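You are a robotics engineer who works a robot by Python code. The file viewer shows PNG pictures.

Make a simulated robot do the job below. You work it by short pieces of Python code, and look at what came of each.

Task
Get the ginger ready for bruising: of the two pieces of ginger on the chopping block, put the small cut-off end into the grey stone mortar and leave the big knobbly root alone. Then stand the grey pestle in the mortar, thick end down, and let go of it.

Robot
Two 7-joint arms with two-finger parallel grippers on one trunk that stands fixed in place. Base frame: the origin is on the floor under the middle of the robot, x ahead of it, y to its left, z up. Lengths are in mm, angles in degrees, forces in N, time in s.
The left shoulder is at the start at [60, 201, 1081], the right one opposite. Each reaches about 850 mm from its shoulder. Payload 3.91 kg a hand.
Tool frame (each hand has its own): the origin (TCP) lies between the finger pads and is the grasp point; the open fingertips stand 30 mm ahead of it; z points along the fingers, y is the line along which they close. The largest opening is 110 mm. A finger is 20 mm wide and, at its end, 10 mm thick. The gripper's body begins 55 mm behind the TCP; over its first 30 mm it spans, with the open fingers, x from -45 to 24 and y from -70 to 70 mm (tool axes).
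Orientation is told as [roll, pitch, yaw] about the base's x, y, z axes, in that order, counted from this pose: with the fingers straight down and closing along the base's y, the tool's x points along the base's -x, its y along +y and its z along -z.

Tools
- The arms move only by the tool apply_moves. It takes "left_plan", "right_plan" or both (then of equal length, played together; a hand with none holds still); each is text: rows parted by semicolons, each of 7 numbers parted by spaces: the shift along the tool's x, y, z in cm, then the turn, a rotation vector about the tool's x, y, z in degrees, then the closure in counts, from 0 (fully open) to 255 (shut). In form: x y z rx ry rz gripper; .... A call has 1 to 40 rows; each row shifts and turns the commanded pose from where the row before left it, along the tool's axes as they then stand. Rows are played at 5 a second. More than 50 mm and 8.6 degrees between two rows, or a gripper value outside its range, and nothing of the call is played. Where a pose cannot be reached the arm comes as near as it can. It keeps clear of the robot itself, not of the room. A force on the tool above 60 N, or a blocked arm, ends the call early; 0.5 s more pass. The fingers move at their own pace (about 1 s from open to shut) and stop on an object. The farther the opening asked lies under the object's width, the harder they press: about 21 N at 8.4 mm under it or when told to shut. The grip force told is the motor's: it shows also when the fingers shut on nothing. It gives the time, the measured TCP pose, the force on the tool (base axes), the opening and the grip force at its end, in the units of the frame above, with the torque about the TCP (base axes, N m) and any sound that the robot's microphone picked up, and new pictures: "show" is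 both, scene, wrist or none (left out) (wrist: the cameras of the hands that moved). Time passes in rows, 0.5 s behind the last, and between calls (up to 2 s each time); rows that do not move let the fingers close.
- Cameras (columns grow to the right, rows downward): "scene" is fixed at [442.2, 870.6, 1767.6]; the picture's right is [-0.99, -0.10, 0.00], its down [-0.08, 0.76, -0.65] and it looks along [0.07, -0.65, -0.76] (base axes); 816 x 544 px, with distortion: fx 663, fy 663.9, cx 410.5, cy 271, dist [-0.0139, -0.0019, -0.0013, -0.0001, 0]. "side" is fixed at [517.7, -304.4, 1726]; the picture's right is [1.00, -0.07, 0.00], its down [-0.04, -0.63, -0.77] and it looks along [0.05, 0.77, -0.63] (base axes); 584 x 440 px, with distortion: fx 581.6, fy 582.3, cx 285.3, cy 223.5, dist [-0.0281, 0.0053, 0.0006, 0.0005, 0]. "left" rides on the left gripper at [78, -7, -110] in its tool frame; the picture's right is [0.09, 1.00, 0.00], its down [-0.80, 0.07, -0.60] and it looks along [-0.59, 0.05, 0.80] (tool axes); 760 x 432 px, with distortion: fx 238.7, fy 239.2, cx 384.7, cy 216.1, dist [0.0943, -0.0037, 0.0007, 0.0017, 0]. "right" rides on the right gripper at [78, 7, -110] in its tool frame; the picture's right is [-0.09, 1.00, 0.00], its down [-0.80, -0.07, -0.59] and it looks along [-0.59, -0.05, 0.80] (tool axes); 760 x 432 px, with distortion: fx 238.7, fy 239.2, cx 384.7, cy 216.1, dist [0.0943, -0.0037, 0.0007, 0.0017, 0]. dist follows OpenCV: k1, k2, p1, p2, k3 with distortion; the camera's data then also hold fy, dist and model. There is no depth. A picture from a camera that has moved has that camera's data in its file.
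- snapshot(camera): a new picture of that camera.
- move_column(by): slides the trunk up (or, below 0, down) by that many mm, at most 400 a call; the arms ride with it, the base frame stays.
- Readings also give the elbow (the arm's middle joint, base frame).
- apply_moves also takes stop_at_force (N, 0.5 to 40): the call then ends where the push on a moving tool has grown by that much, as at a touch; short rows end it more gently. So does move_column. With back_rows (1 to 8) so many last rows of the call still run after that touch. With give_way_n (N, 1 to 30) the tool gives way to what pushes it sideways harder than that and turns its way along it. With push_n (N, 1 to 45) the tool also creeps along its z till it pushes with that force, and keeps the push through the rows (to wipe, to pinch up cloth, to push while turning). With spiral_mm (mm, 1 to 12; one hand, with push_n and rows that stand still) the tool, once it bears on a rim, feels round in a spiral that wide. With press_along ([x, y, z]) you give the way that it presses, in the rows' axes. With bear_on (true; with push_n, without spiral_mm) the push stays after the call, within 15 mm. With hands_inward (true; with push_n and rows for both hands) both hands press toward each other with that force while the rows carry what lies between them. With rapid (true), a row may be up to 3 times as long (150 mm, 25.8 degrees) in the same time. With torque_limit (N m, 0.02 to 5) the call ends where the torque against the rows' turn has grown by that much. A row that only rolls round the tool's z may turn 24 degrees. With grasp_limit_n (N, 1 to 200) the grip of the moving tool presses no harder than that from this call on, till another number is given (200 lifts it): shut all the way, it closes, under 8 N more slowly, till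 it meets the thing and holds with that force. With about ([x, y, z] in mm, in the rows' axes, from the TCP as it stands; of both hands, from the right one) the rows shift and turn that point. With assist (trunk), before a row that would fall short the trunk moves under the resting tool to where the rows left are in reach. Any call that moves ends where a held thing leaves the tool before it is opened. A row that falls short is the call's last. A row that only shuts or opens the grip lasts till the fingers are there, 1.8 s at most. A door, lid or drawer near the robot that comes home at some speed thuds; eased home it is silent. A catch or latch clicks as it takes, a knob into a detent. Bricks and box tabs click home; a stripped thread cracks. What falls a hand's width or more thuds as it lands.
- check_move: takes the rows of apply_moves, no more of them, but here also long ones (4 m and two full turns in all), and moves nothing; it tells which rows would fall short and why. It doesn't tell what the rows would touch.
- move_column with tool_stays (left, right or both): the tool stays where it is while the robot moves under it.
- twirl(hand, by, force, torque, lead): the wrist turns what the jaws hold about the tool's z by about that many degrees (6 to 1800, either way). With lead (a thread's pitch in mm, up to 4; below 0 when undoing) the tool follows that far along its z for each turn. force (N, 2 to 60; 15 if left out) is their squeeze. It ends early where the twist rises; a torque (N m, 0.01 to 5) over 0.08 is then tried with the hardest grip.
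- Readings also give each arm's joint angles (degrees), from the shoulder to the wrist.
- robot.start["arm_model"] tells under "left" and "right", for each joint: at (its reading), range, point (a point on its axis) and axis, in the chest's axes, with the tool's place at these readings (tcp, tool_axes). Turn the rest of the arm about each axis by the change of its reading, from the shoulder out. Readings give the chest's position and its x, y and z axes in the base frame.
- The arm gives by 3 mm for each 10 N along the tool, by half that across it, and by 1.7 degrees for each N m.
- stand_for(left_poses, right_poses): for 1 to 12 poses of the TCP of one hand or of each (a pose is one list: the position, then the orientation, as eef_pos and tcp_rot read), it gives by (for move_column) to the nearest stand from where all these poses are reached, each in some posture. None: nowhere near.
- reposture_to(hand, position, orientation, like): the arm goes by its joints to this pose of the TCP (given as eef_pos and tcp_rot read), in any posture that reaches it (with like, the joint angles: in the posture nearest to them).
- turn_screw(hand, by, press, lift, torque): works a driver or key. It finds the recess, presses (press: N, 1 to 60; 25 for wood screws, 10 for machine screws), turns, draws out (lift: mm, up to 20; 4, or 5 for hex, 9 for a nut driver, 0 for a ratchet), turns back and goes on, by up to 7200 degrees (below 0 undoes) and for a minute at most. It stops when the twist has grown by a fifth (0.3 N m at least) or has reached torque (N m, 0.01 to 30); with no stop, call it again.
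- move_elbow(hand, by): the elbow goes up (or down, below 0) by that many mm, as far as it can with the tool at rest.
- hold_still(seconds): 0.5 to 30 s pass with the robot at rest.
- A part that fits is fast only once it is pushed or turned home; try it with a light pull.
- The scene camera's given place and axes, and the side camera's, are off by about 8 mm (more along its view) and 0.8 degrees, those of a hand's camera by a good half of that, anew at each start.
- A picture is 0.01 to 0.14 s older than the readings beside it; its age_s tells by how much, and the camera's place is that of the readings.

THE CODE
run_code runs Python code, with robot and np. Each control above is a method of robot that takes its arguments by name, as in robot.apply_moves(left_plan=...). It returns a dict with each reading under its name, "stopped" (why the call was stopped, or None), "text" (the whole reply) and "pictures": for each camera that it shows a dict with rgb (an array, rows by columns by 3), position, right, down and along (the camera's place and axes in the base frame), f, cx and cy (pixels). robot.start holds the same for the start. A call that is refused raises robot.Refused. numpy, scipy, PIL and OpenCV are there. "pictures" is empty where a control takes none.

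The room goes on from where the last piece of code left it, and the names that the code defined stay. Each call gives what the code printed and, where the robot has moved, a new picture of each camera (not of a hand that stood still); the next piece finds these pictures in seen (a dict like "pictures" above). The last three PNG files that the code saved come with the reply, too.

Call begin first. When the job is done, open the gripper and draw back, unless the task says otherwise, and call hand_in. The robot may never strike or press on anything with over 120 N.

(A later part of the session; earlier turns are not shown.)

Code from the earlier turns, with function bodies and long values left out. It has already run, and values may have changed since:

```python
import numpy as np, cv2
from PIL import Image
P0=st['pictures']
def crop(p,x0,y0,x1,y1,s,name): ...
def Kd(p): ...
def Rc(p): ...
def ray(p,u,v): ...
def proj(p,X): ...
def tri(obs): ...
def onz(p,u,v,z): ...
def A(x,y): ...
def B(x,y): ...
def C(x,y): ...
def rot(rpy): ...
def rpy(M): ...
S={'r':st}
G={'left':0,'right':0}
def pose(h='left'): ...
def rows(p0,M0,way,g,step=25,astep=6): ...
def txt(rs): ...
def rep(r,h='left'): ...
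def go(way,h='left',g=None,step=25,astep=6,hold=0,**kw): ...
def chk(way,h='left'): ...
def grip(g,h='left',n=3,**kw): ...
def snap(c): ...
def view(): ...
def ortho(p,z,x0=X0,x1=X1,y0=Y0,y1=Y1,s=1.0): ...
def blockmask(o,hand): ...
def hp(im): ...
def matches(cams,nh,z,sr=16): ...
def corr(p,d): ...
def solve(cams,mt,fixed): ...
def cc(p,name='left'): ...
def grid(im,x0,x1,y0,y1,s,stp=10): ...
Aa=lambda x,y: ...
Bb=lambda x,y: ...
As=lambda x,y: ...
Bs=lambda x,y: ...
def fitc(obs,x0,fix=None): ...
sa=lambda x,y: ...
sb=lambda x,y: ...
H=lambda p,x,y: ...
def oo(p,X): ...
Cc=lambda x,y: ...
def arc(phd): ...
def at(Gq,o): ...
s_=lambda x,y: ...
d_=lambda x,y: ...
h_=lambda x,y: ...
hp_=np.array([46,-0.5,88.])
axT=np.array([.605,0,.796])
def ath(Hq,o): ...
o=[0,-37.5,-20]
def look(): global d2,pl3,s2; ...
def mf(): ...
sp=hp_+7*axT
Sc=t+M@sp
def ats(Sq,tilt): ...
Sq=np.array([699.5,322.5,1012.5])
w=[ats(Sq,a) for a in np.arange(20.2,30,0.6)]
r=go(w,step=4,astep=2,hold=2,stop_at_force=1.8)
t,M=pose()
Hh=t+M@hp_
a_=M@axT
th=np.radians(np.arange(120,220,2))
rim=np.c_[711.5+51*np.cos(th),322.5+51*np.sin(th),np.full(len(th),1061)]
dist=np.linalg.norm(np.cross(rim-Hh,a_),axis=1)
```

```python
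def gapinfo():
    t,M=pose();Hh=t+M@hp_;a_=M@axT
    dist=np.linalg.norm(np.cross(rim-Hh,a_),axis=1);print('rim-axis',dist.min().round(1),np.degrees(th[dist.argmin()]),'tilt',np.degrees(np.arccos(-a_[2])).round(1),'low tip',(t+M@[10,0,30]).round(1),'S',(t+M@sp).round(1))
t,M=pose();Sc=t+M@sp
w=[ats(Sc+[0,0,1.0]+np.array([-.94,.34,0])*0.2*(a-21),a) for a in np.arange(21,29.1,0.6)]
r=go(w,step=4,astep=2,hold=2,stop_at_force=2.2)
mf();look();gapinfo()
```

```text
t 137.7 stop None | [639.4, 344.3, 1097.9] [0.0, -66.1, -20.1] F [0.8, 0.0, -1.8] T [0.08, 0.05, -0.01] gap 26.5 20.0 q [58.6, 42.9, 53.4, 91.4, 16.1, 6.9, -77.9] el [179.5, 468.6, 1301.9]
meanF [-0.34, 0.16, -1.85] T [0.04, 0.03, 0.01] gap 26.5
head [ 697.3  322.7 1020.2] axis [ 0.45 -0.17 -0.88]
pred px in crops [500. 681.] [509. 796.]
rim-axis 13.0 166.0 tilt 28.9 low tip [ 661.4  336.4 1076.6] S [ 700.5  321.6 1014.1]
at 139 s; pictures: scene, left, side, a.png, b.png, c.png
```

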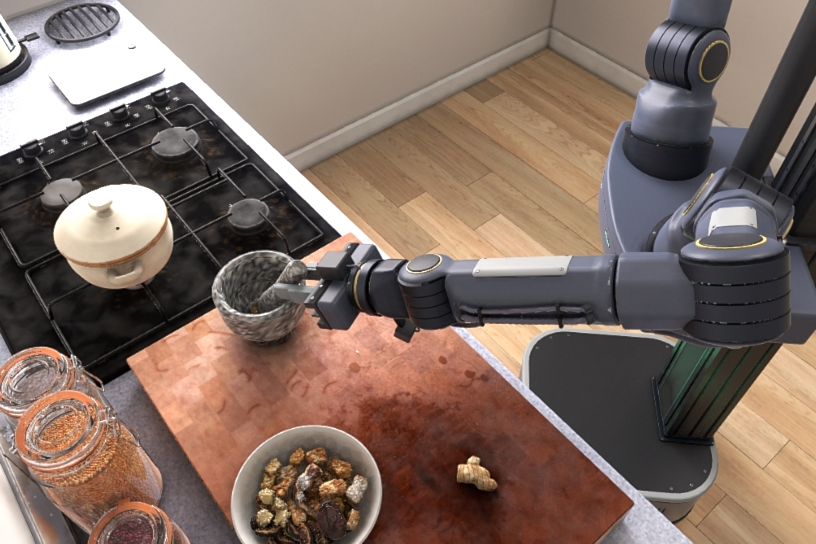

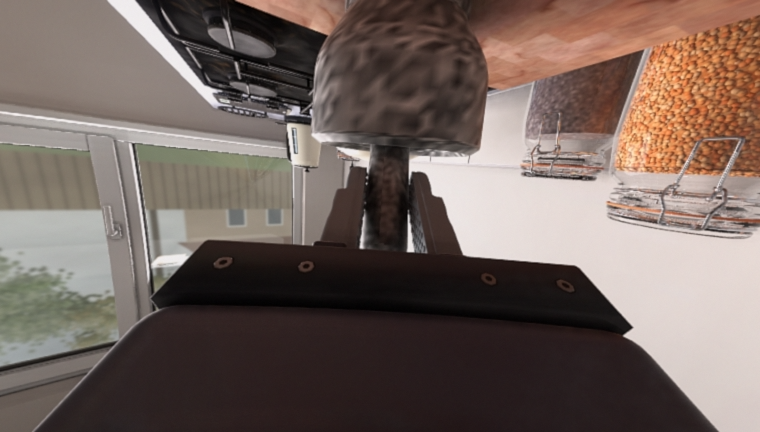

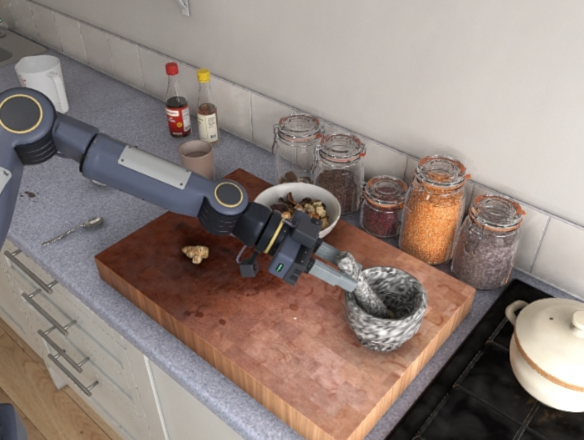

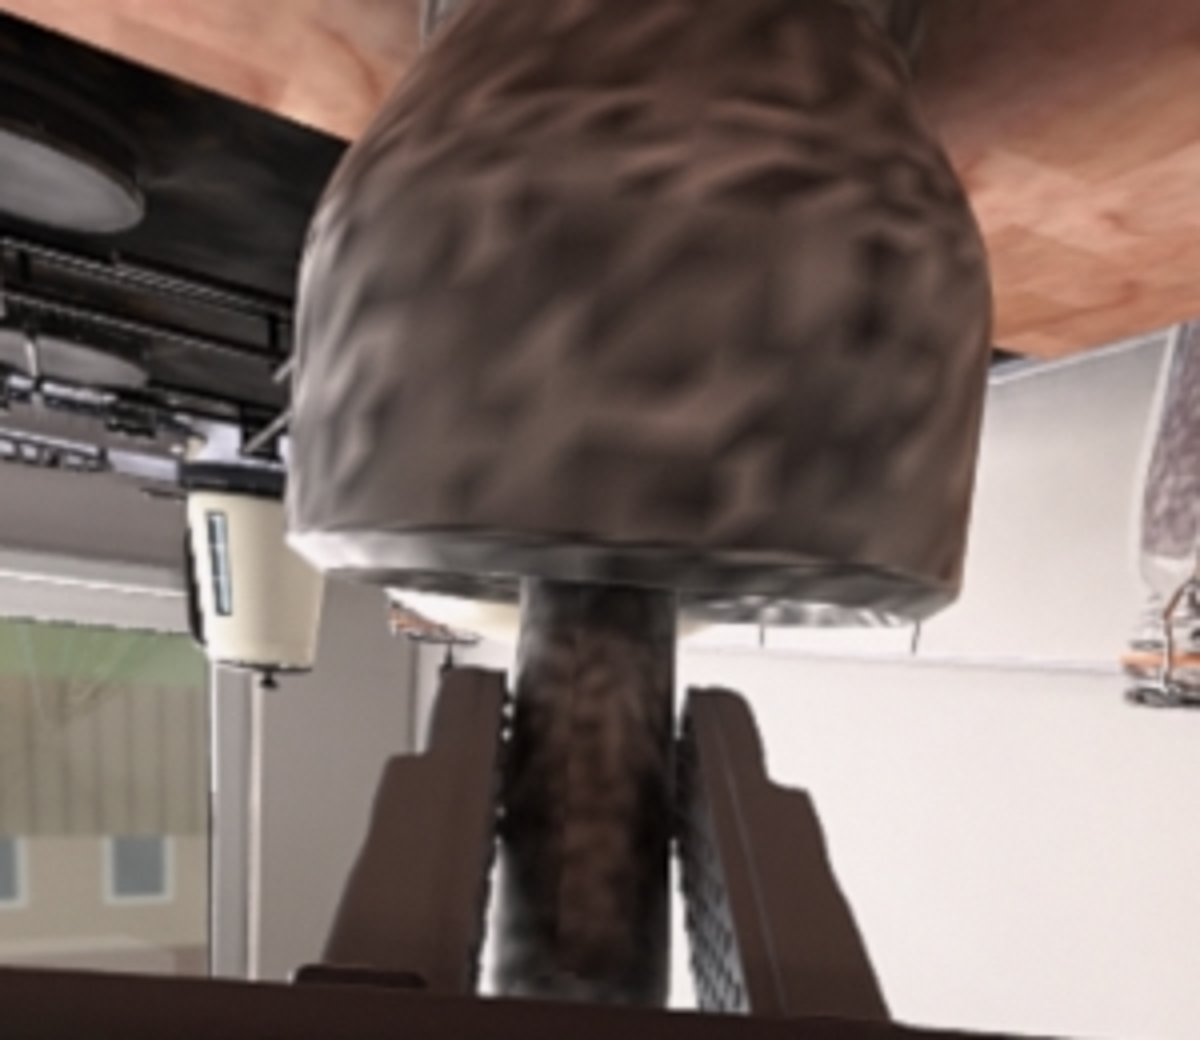

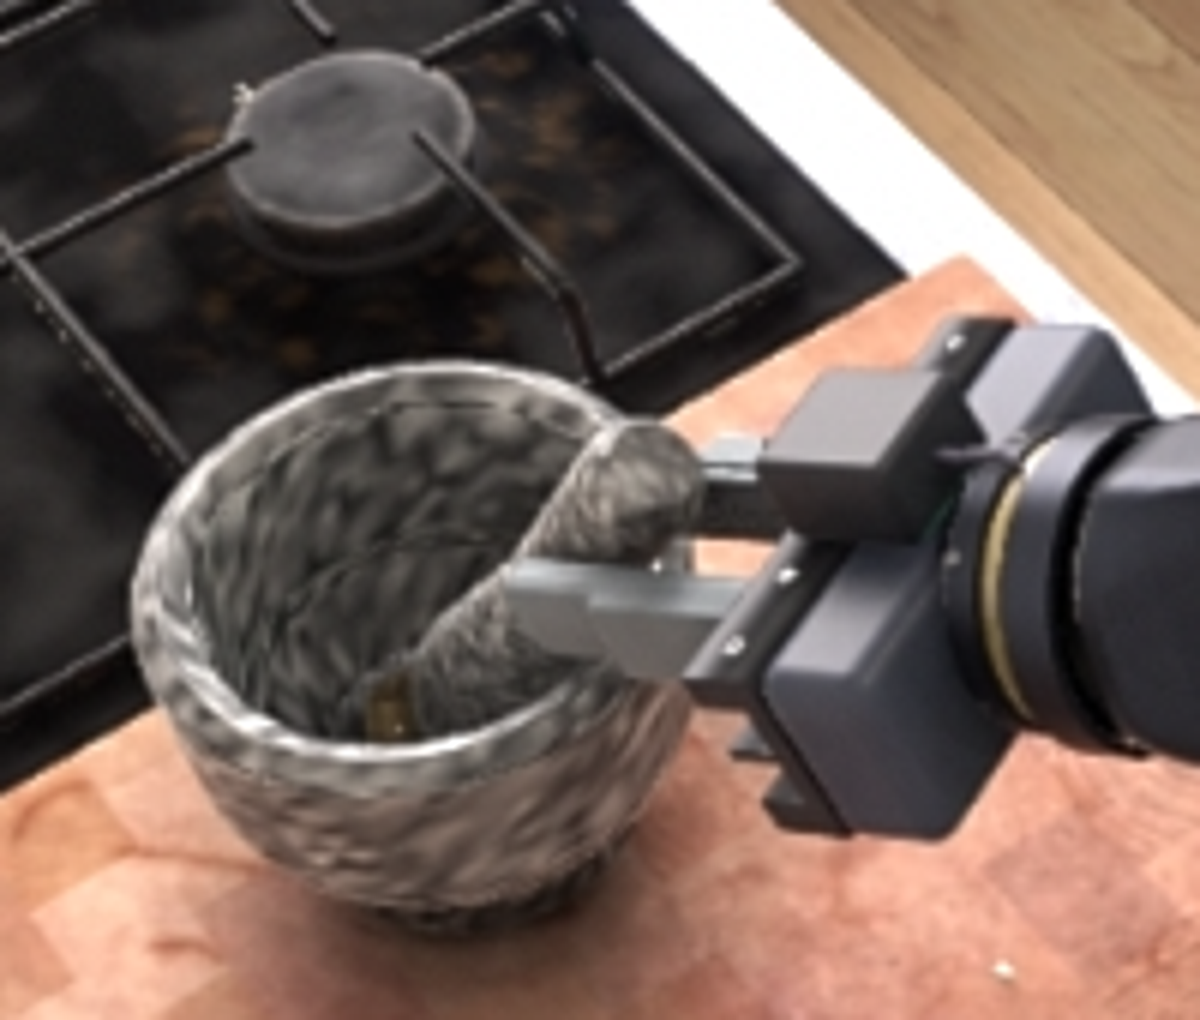

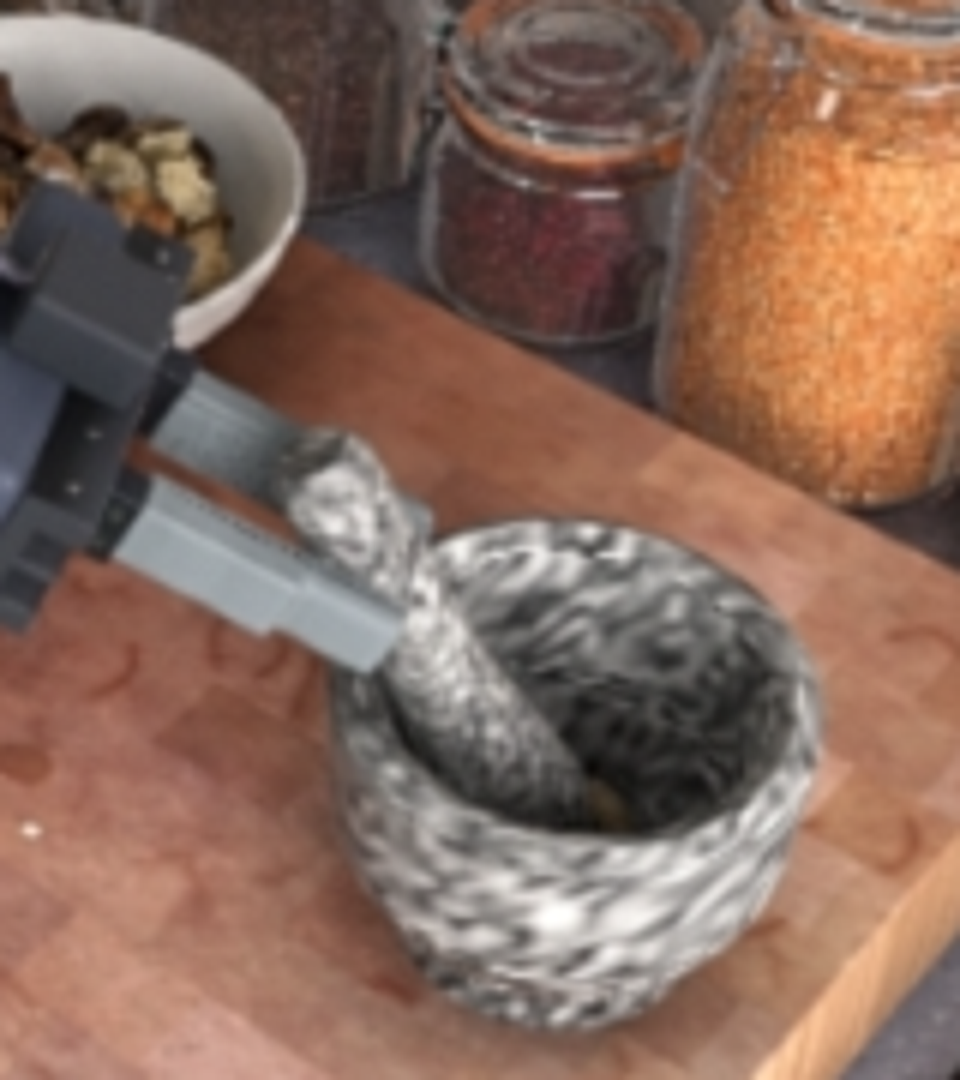

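```python
for i in range(3):
    t,M=pose();d=M.T@np.array([-0.35,0.12,-0.6])/10
    rep(robot.apply_moves(left_plan=txt([[*d,0,0,0,255],[0]*6+[255]])))
    f=mf()
    if f[2]>-0.7: break
gapinfo()
```

```text
t 139.2 stop None | [639.2, 344.4, 1097.8] [-0.1, -66.3, -19.9] F [0.8, 0.0, -1.1] T [-0.01, -0.02, 0.07] gap 26.5 20.7 q [58.9, 43.1, 53.8, 91.5, 16.0, 6.9, -78.0] el [179.0, 472.6, 1298.1]
meanF [1.66, -0.58, -0.26] T [0.01, -0.02, 0.01] gap 26.5
rim-axis 12.9 166.0 tilt 29.1 low tip [ 661.2  336.4 1076.6] S [ 700.6  321.5 1014.2]
at 140 s; pictures: scene, side
```

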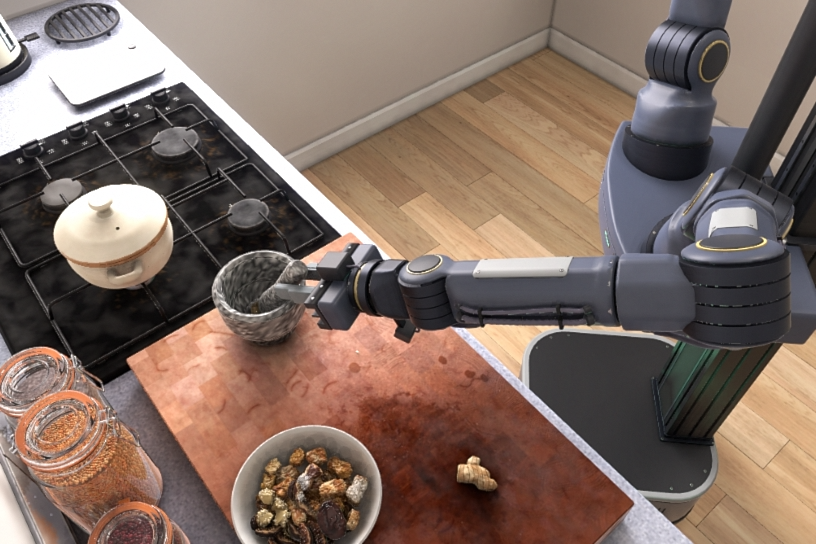

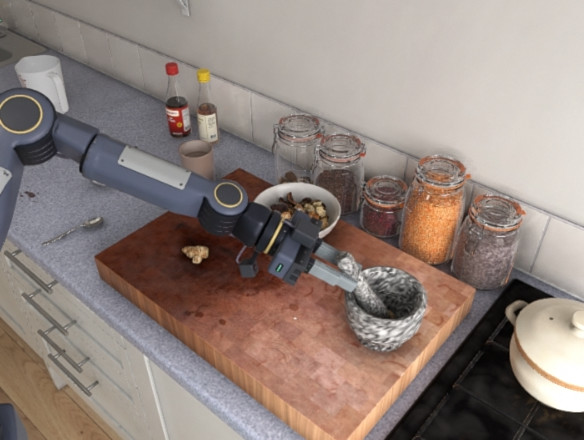

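```python
rs=[[0]*6+[g] for g in (205,198,192,186,180,172,164,156)]
rep(robot.apply_moves(left_plan=txt(rs)));G['left']=156
mf();look()
```

```text
t 142.7 stop None | [638.7, 344.4, 1097.4] [-0.5, -66.4, -19.5] F [-0.1, 0.5, -0.7] T [0.01, 0.0, -0.01] gap 42.8 0.1 q [59.1, 43.3, 54.1, 91.6, 16.0, 6.8, -78.1] el [177.3, 473.1, 1294.0]
meanF [0.14, 0.05, 0.26] T [-0.02, -0.04, 0.0] gap 42.8
head [ 696.9  322.4 1019.9] axis [ 0.46 -0.17 -0.87]
pred px in crops [503. 681.] [507. 798.]
at 144 s; pictures: scene, left, side, a.png, b.png, c.png
```

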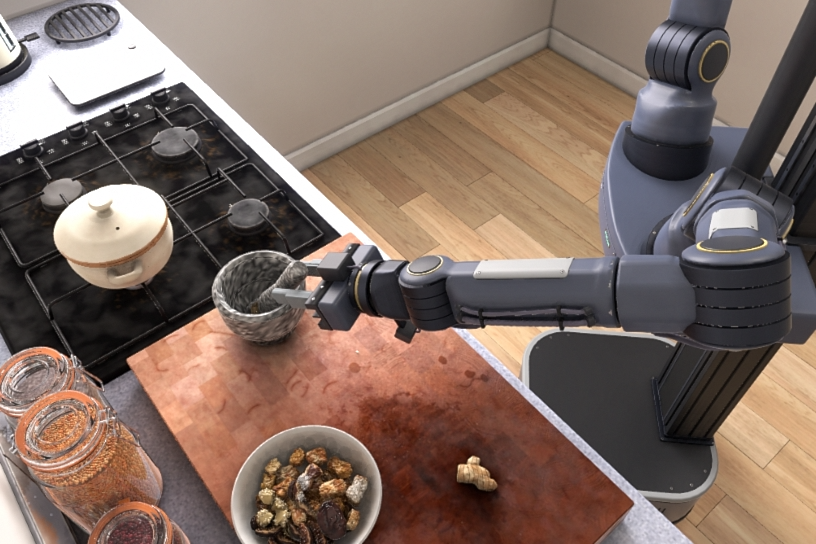

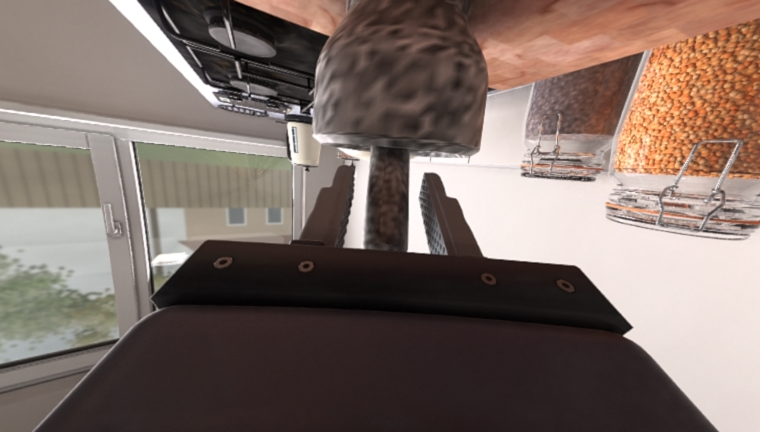

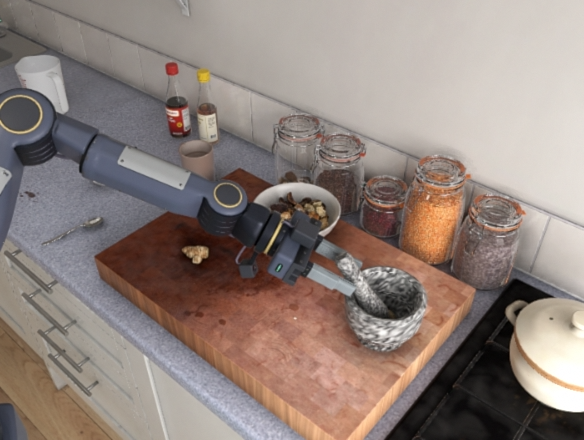

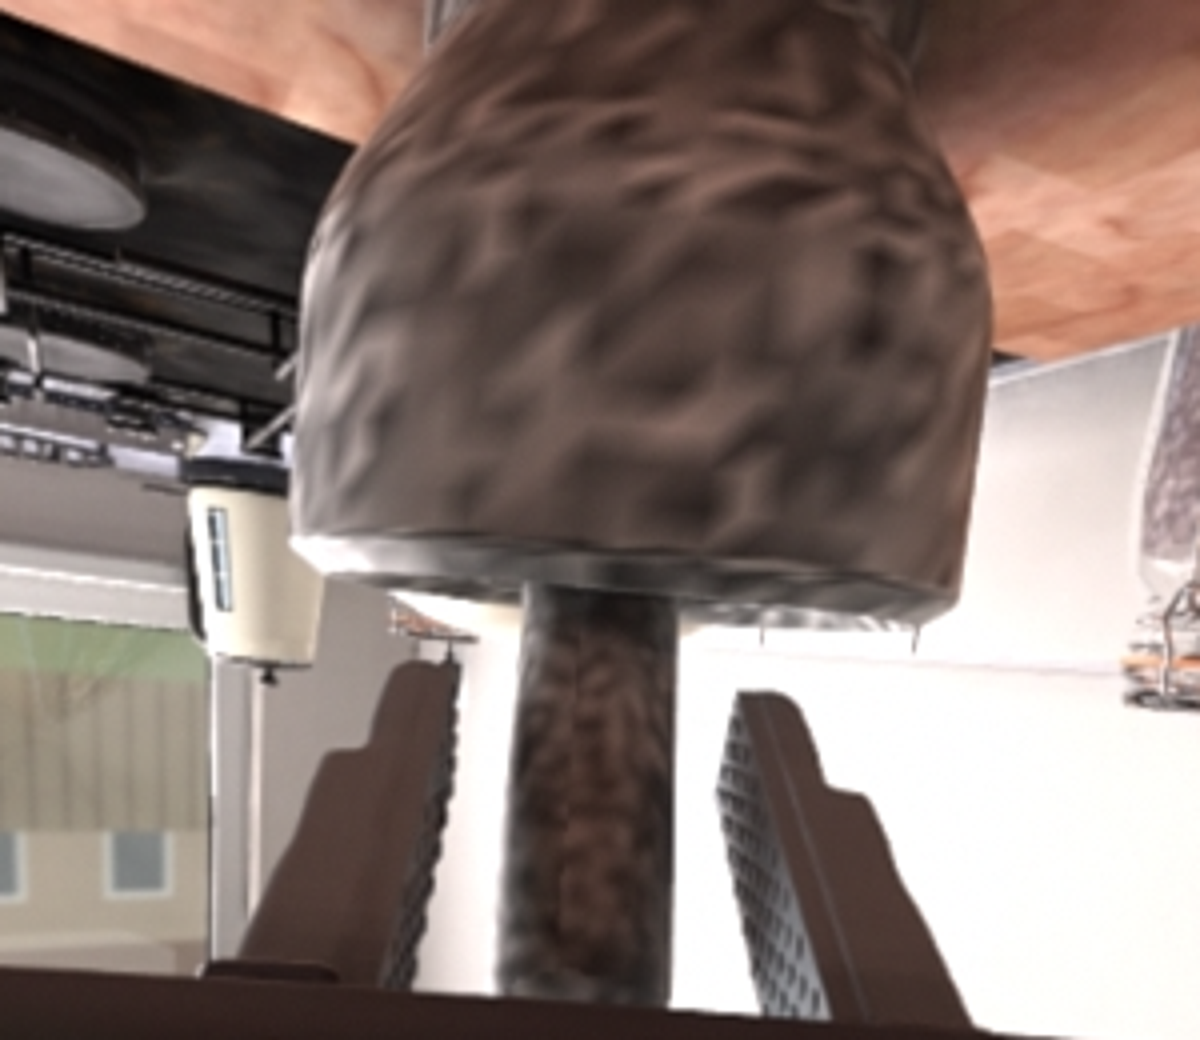

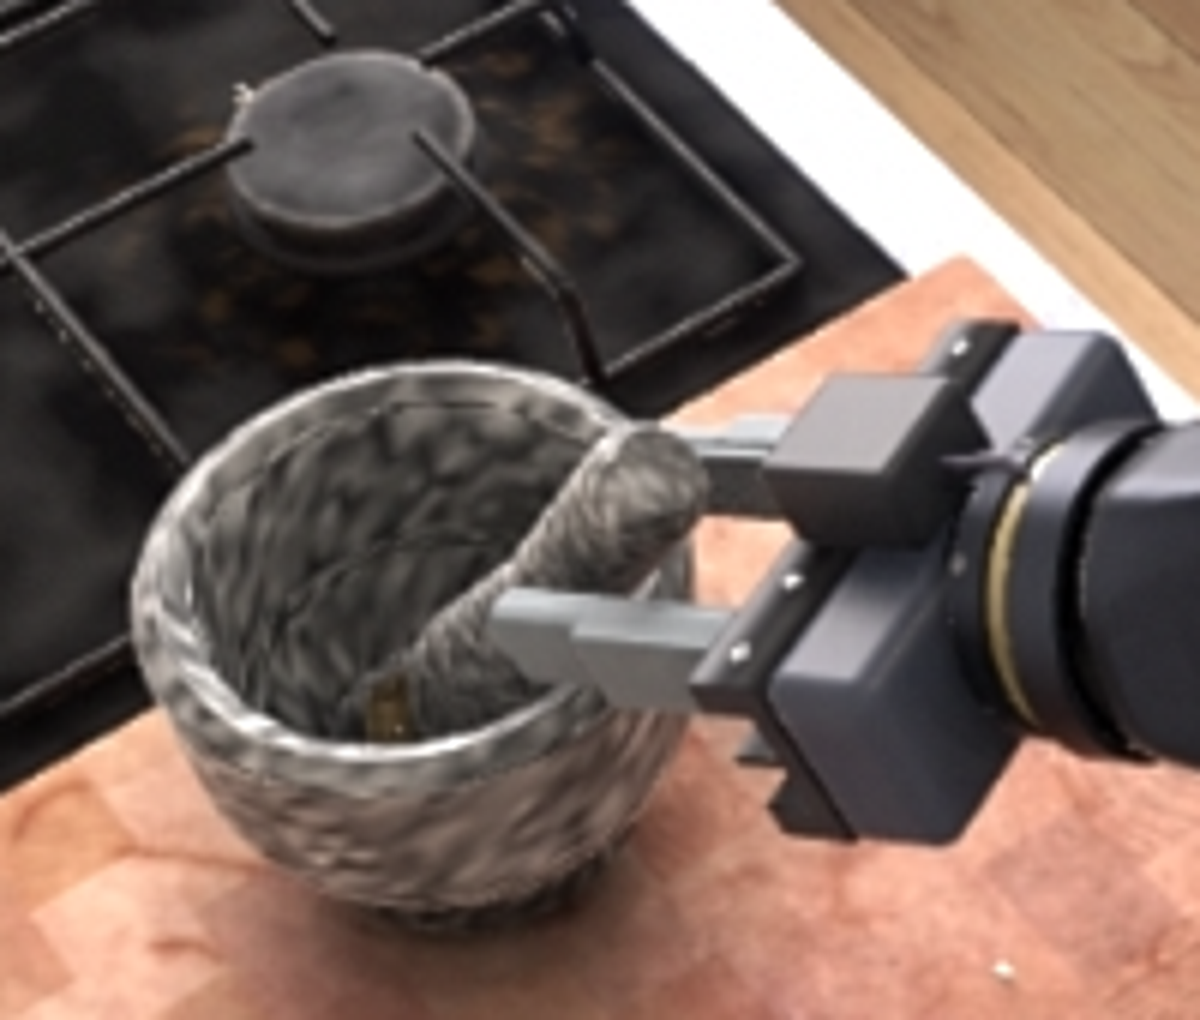

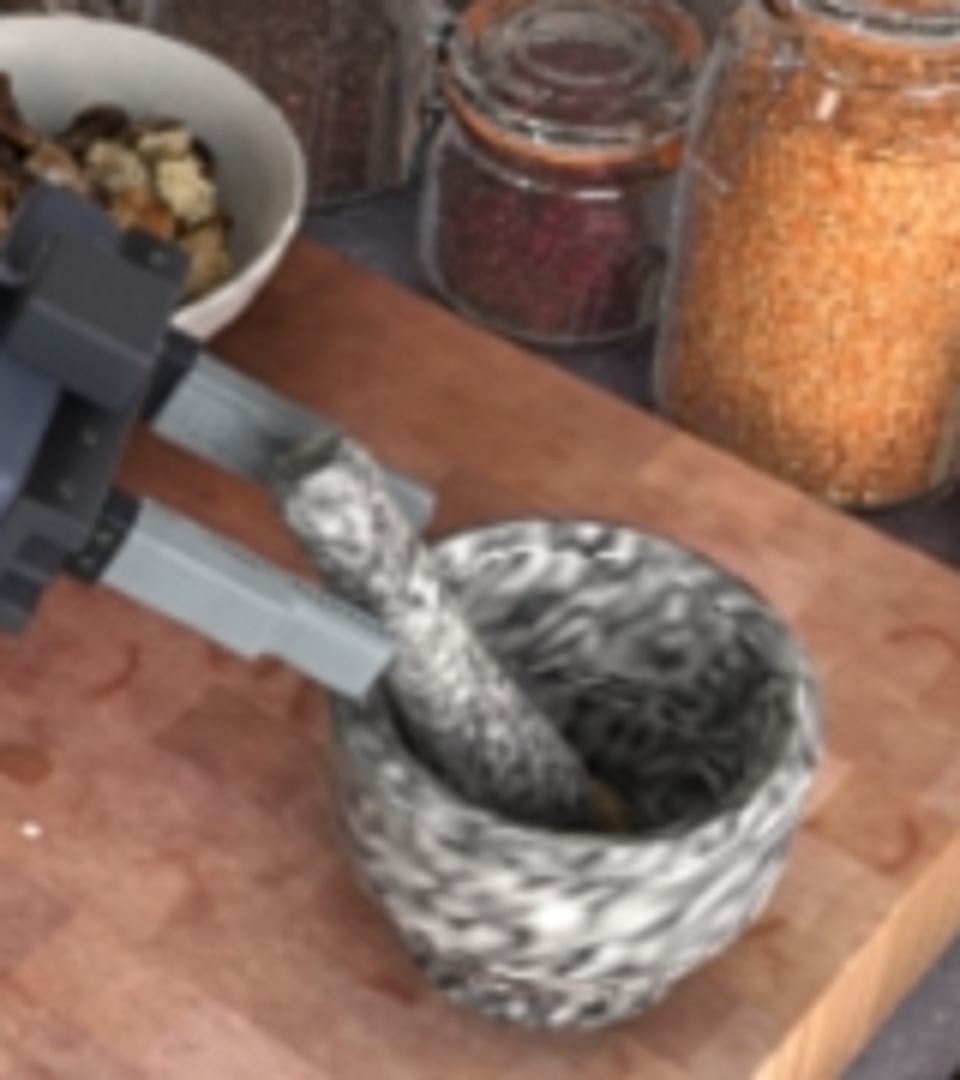

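```python
grip(70,n=3)
t,M=pose()
w=[(t-45*M[:,2]+[0,0,8],rot([0,-60,-20])),(t-85*M[:,2]+[0,0,45],rot([0,-48,-20])),([570,375,1230],rot([0,-30,-15]))]
chk(w)
go(w[:1],step=5,astep=2,stop_at_force=4)
go(w[1:],step=12,astep=3,g=0)
w=[([690,310,1215],rot([0,-25,0]))];chk(w)
go(w,step=15,hold=2);p=view()
crop(p,250,0,530,220,4,'a.png')
```

```text
t 145.0 stop None | [639.1, 344.4, 1097.2] [0.4, -66.1, -20.2] F [0.7, -0.5, 1.2] T [0.02, 0.01, 0.01] gap 79.5 0.0 q [58.7, 43.0, 53.5, 91.5, 15.9, 6.8, -77.9] el [178.8, 470.1, 1299.7]
every row is in reach
t 147.4 stop None | [600.3, 359.3, 1123.7] [-0.5, -60.0, -19.9] F [0.0, 0.3, -0.7] T [-0.03, 0.03, 0.01] gap 79.5 0.1 q [59.7, 31.1, 48.6, 94.5, 17.6, 15.3, -71.8] el [148.7, 441.7, 1355.3]
t 150.6 stop None | [568.6, 373.5, 1230.1] [0.0, -30.5, -14.8] F [-0.1, 0.4, 0.3] T [-0.02, 0.01, -0.01] gap 110.0 0.0 q [28.2, 19.1, 21.8, 71.2, -14.2, 60.3, -25.8] el [154.6, 359.1, 1415.5]
every row is in reach
t 153.8 stop None | [692.3, 309.8, 1212.6] [0.3, -24.6, 0.1] F [-0.1, 0.8, 0.6] T [0.02, 0.01, 0.01] gap 110.0 0.2 q [5.4, 44.3, 12.5, 38.0, -29.1, 73.8, -0.7] el [292.7, 303.1, 1355.0]
at 154 s; pictures: scene, left, side, a.png
```

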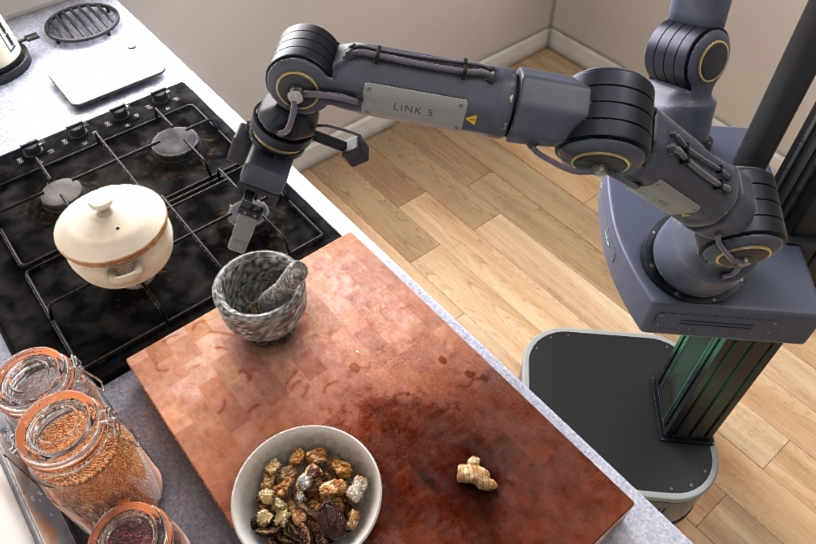

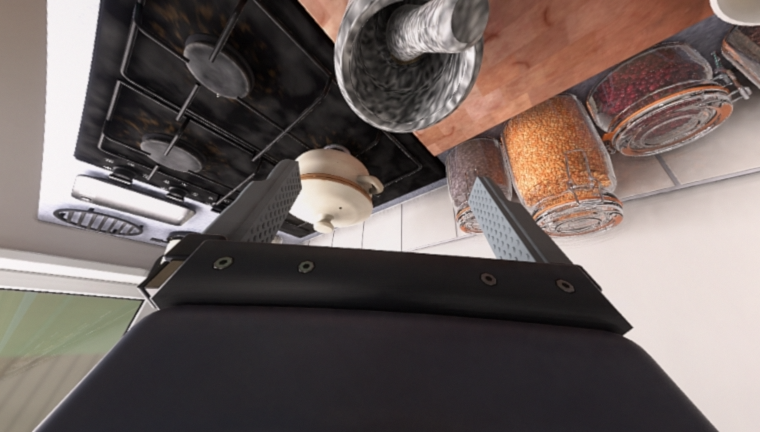

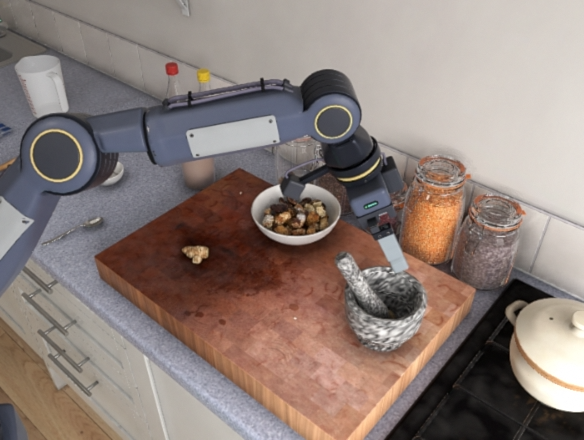

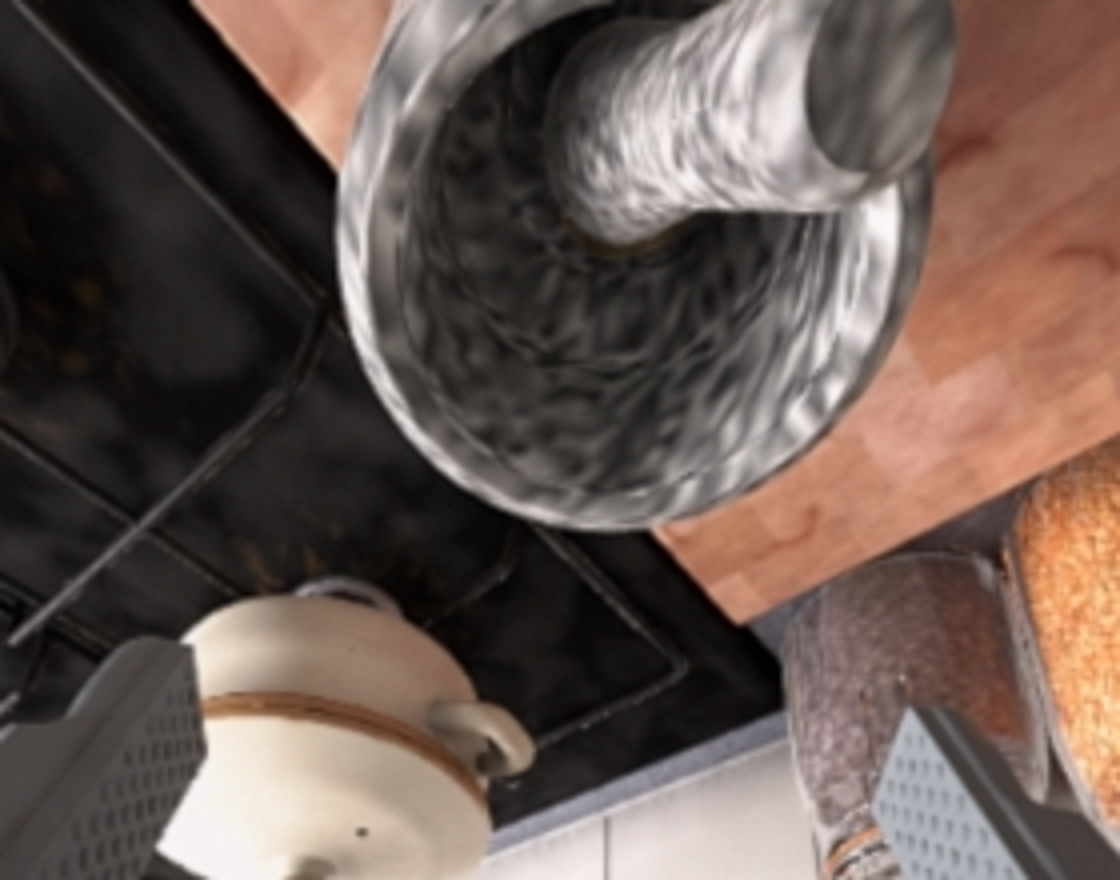

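```python
w=[([560,360,1270],rot([0,-15,0])),([350,390,1300],rot([0,0,0]))];chk(w)
go(w,step=20,hold=1)
sA=snap('scene');r=robot.hold_still(seconds=5);S['r']=r;sB=snap('scene');dB=snap('side')
c=lambda p:cv2.resize(p['rgb'][235:350,200:325],None,fx=5,fy=5,interpolation=cv2.INTER_CUBIC)
Image.fromarray(np.hstack([c(sA),c(sB)])).save('a.png')
df=lambda a,b:np.clip(np.abs(a['rgb'].astype(int)-b['rgb'].astype(int))*3,0,255).astype('u1')
Image.fromarray(df(sB,P0['scene'])).save('b.png');Image.fromarray(df(dB,P0['side'])).save('c.png')
```

```text
every row is in reach
t 158.6 stop None | [349.4, 391.6, 1301.4] [-0.1, -0.1, 0.0] F [0.0, 0.0, -0.7] T [0.04, 0.01, -0.03] gap 110.0 0.1 q [18.2, -1.9, 7.7, 77.6, -19.6, 99.7, -14.6] el [48.2, 313.8, 1453.4]
at 164 s; pictures: scene, left, side, a.png, b.png, c.png
```

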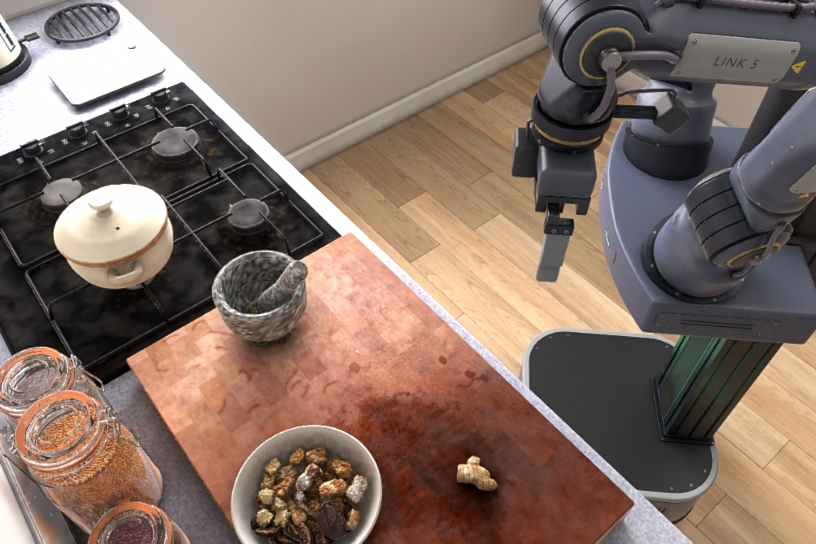

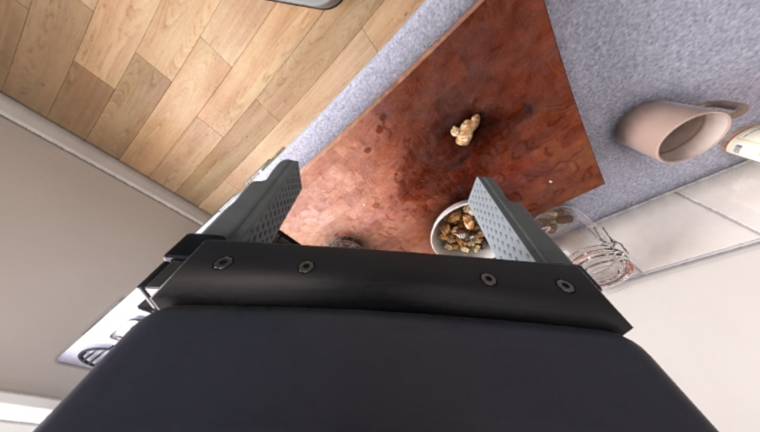

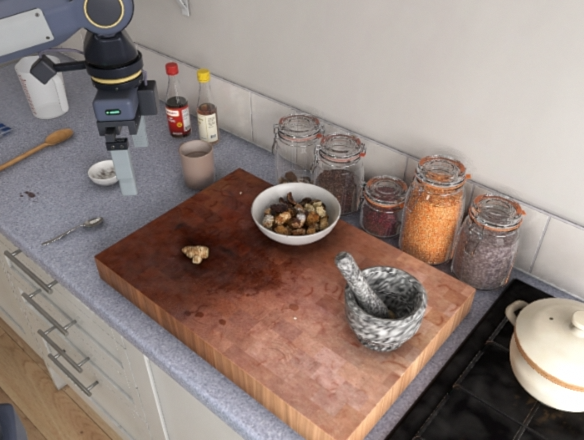

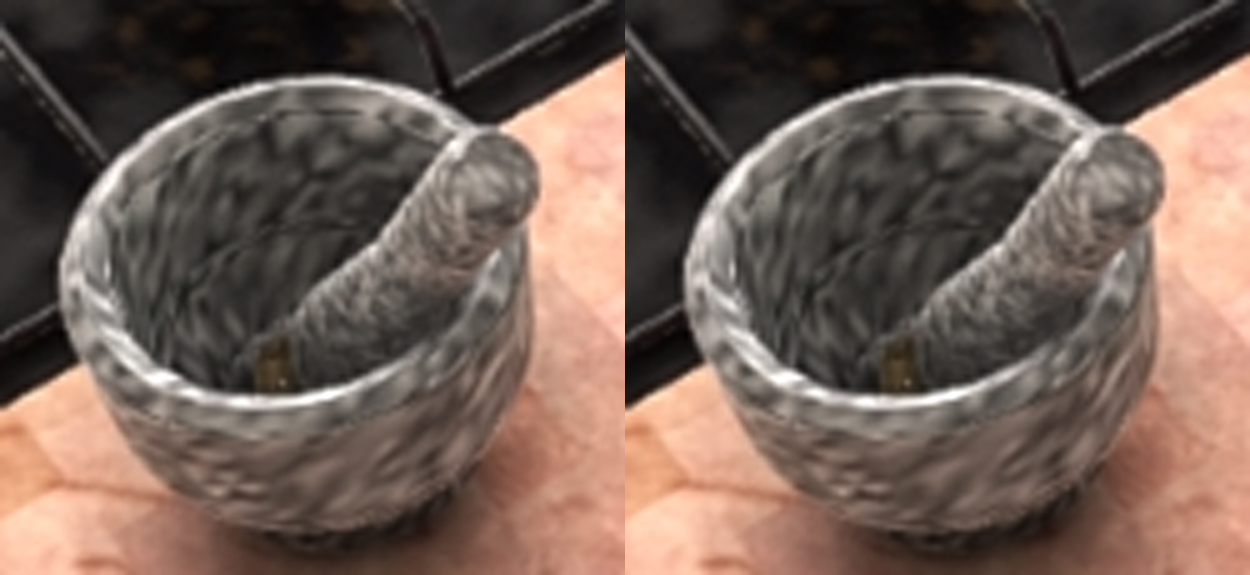

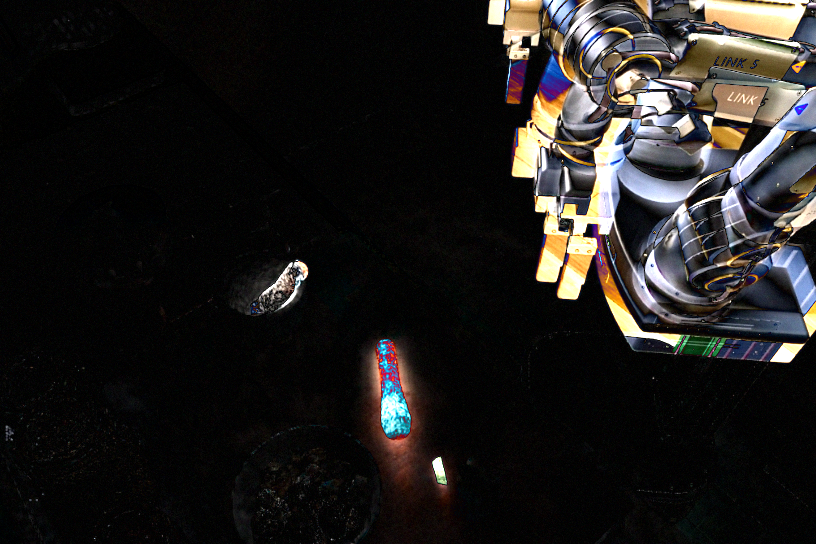

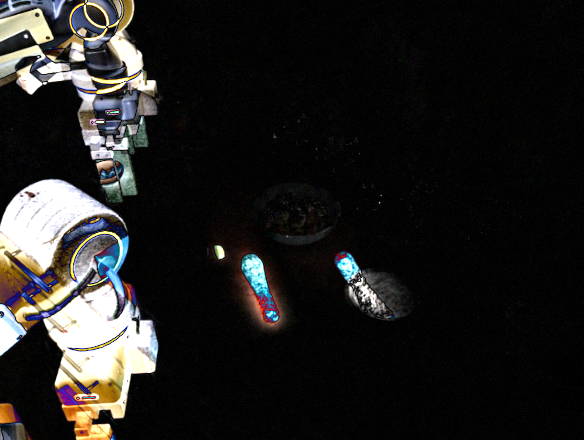

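Request:
hand_in()

```text
Handed in.
```

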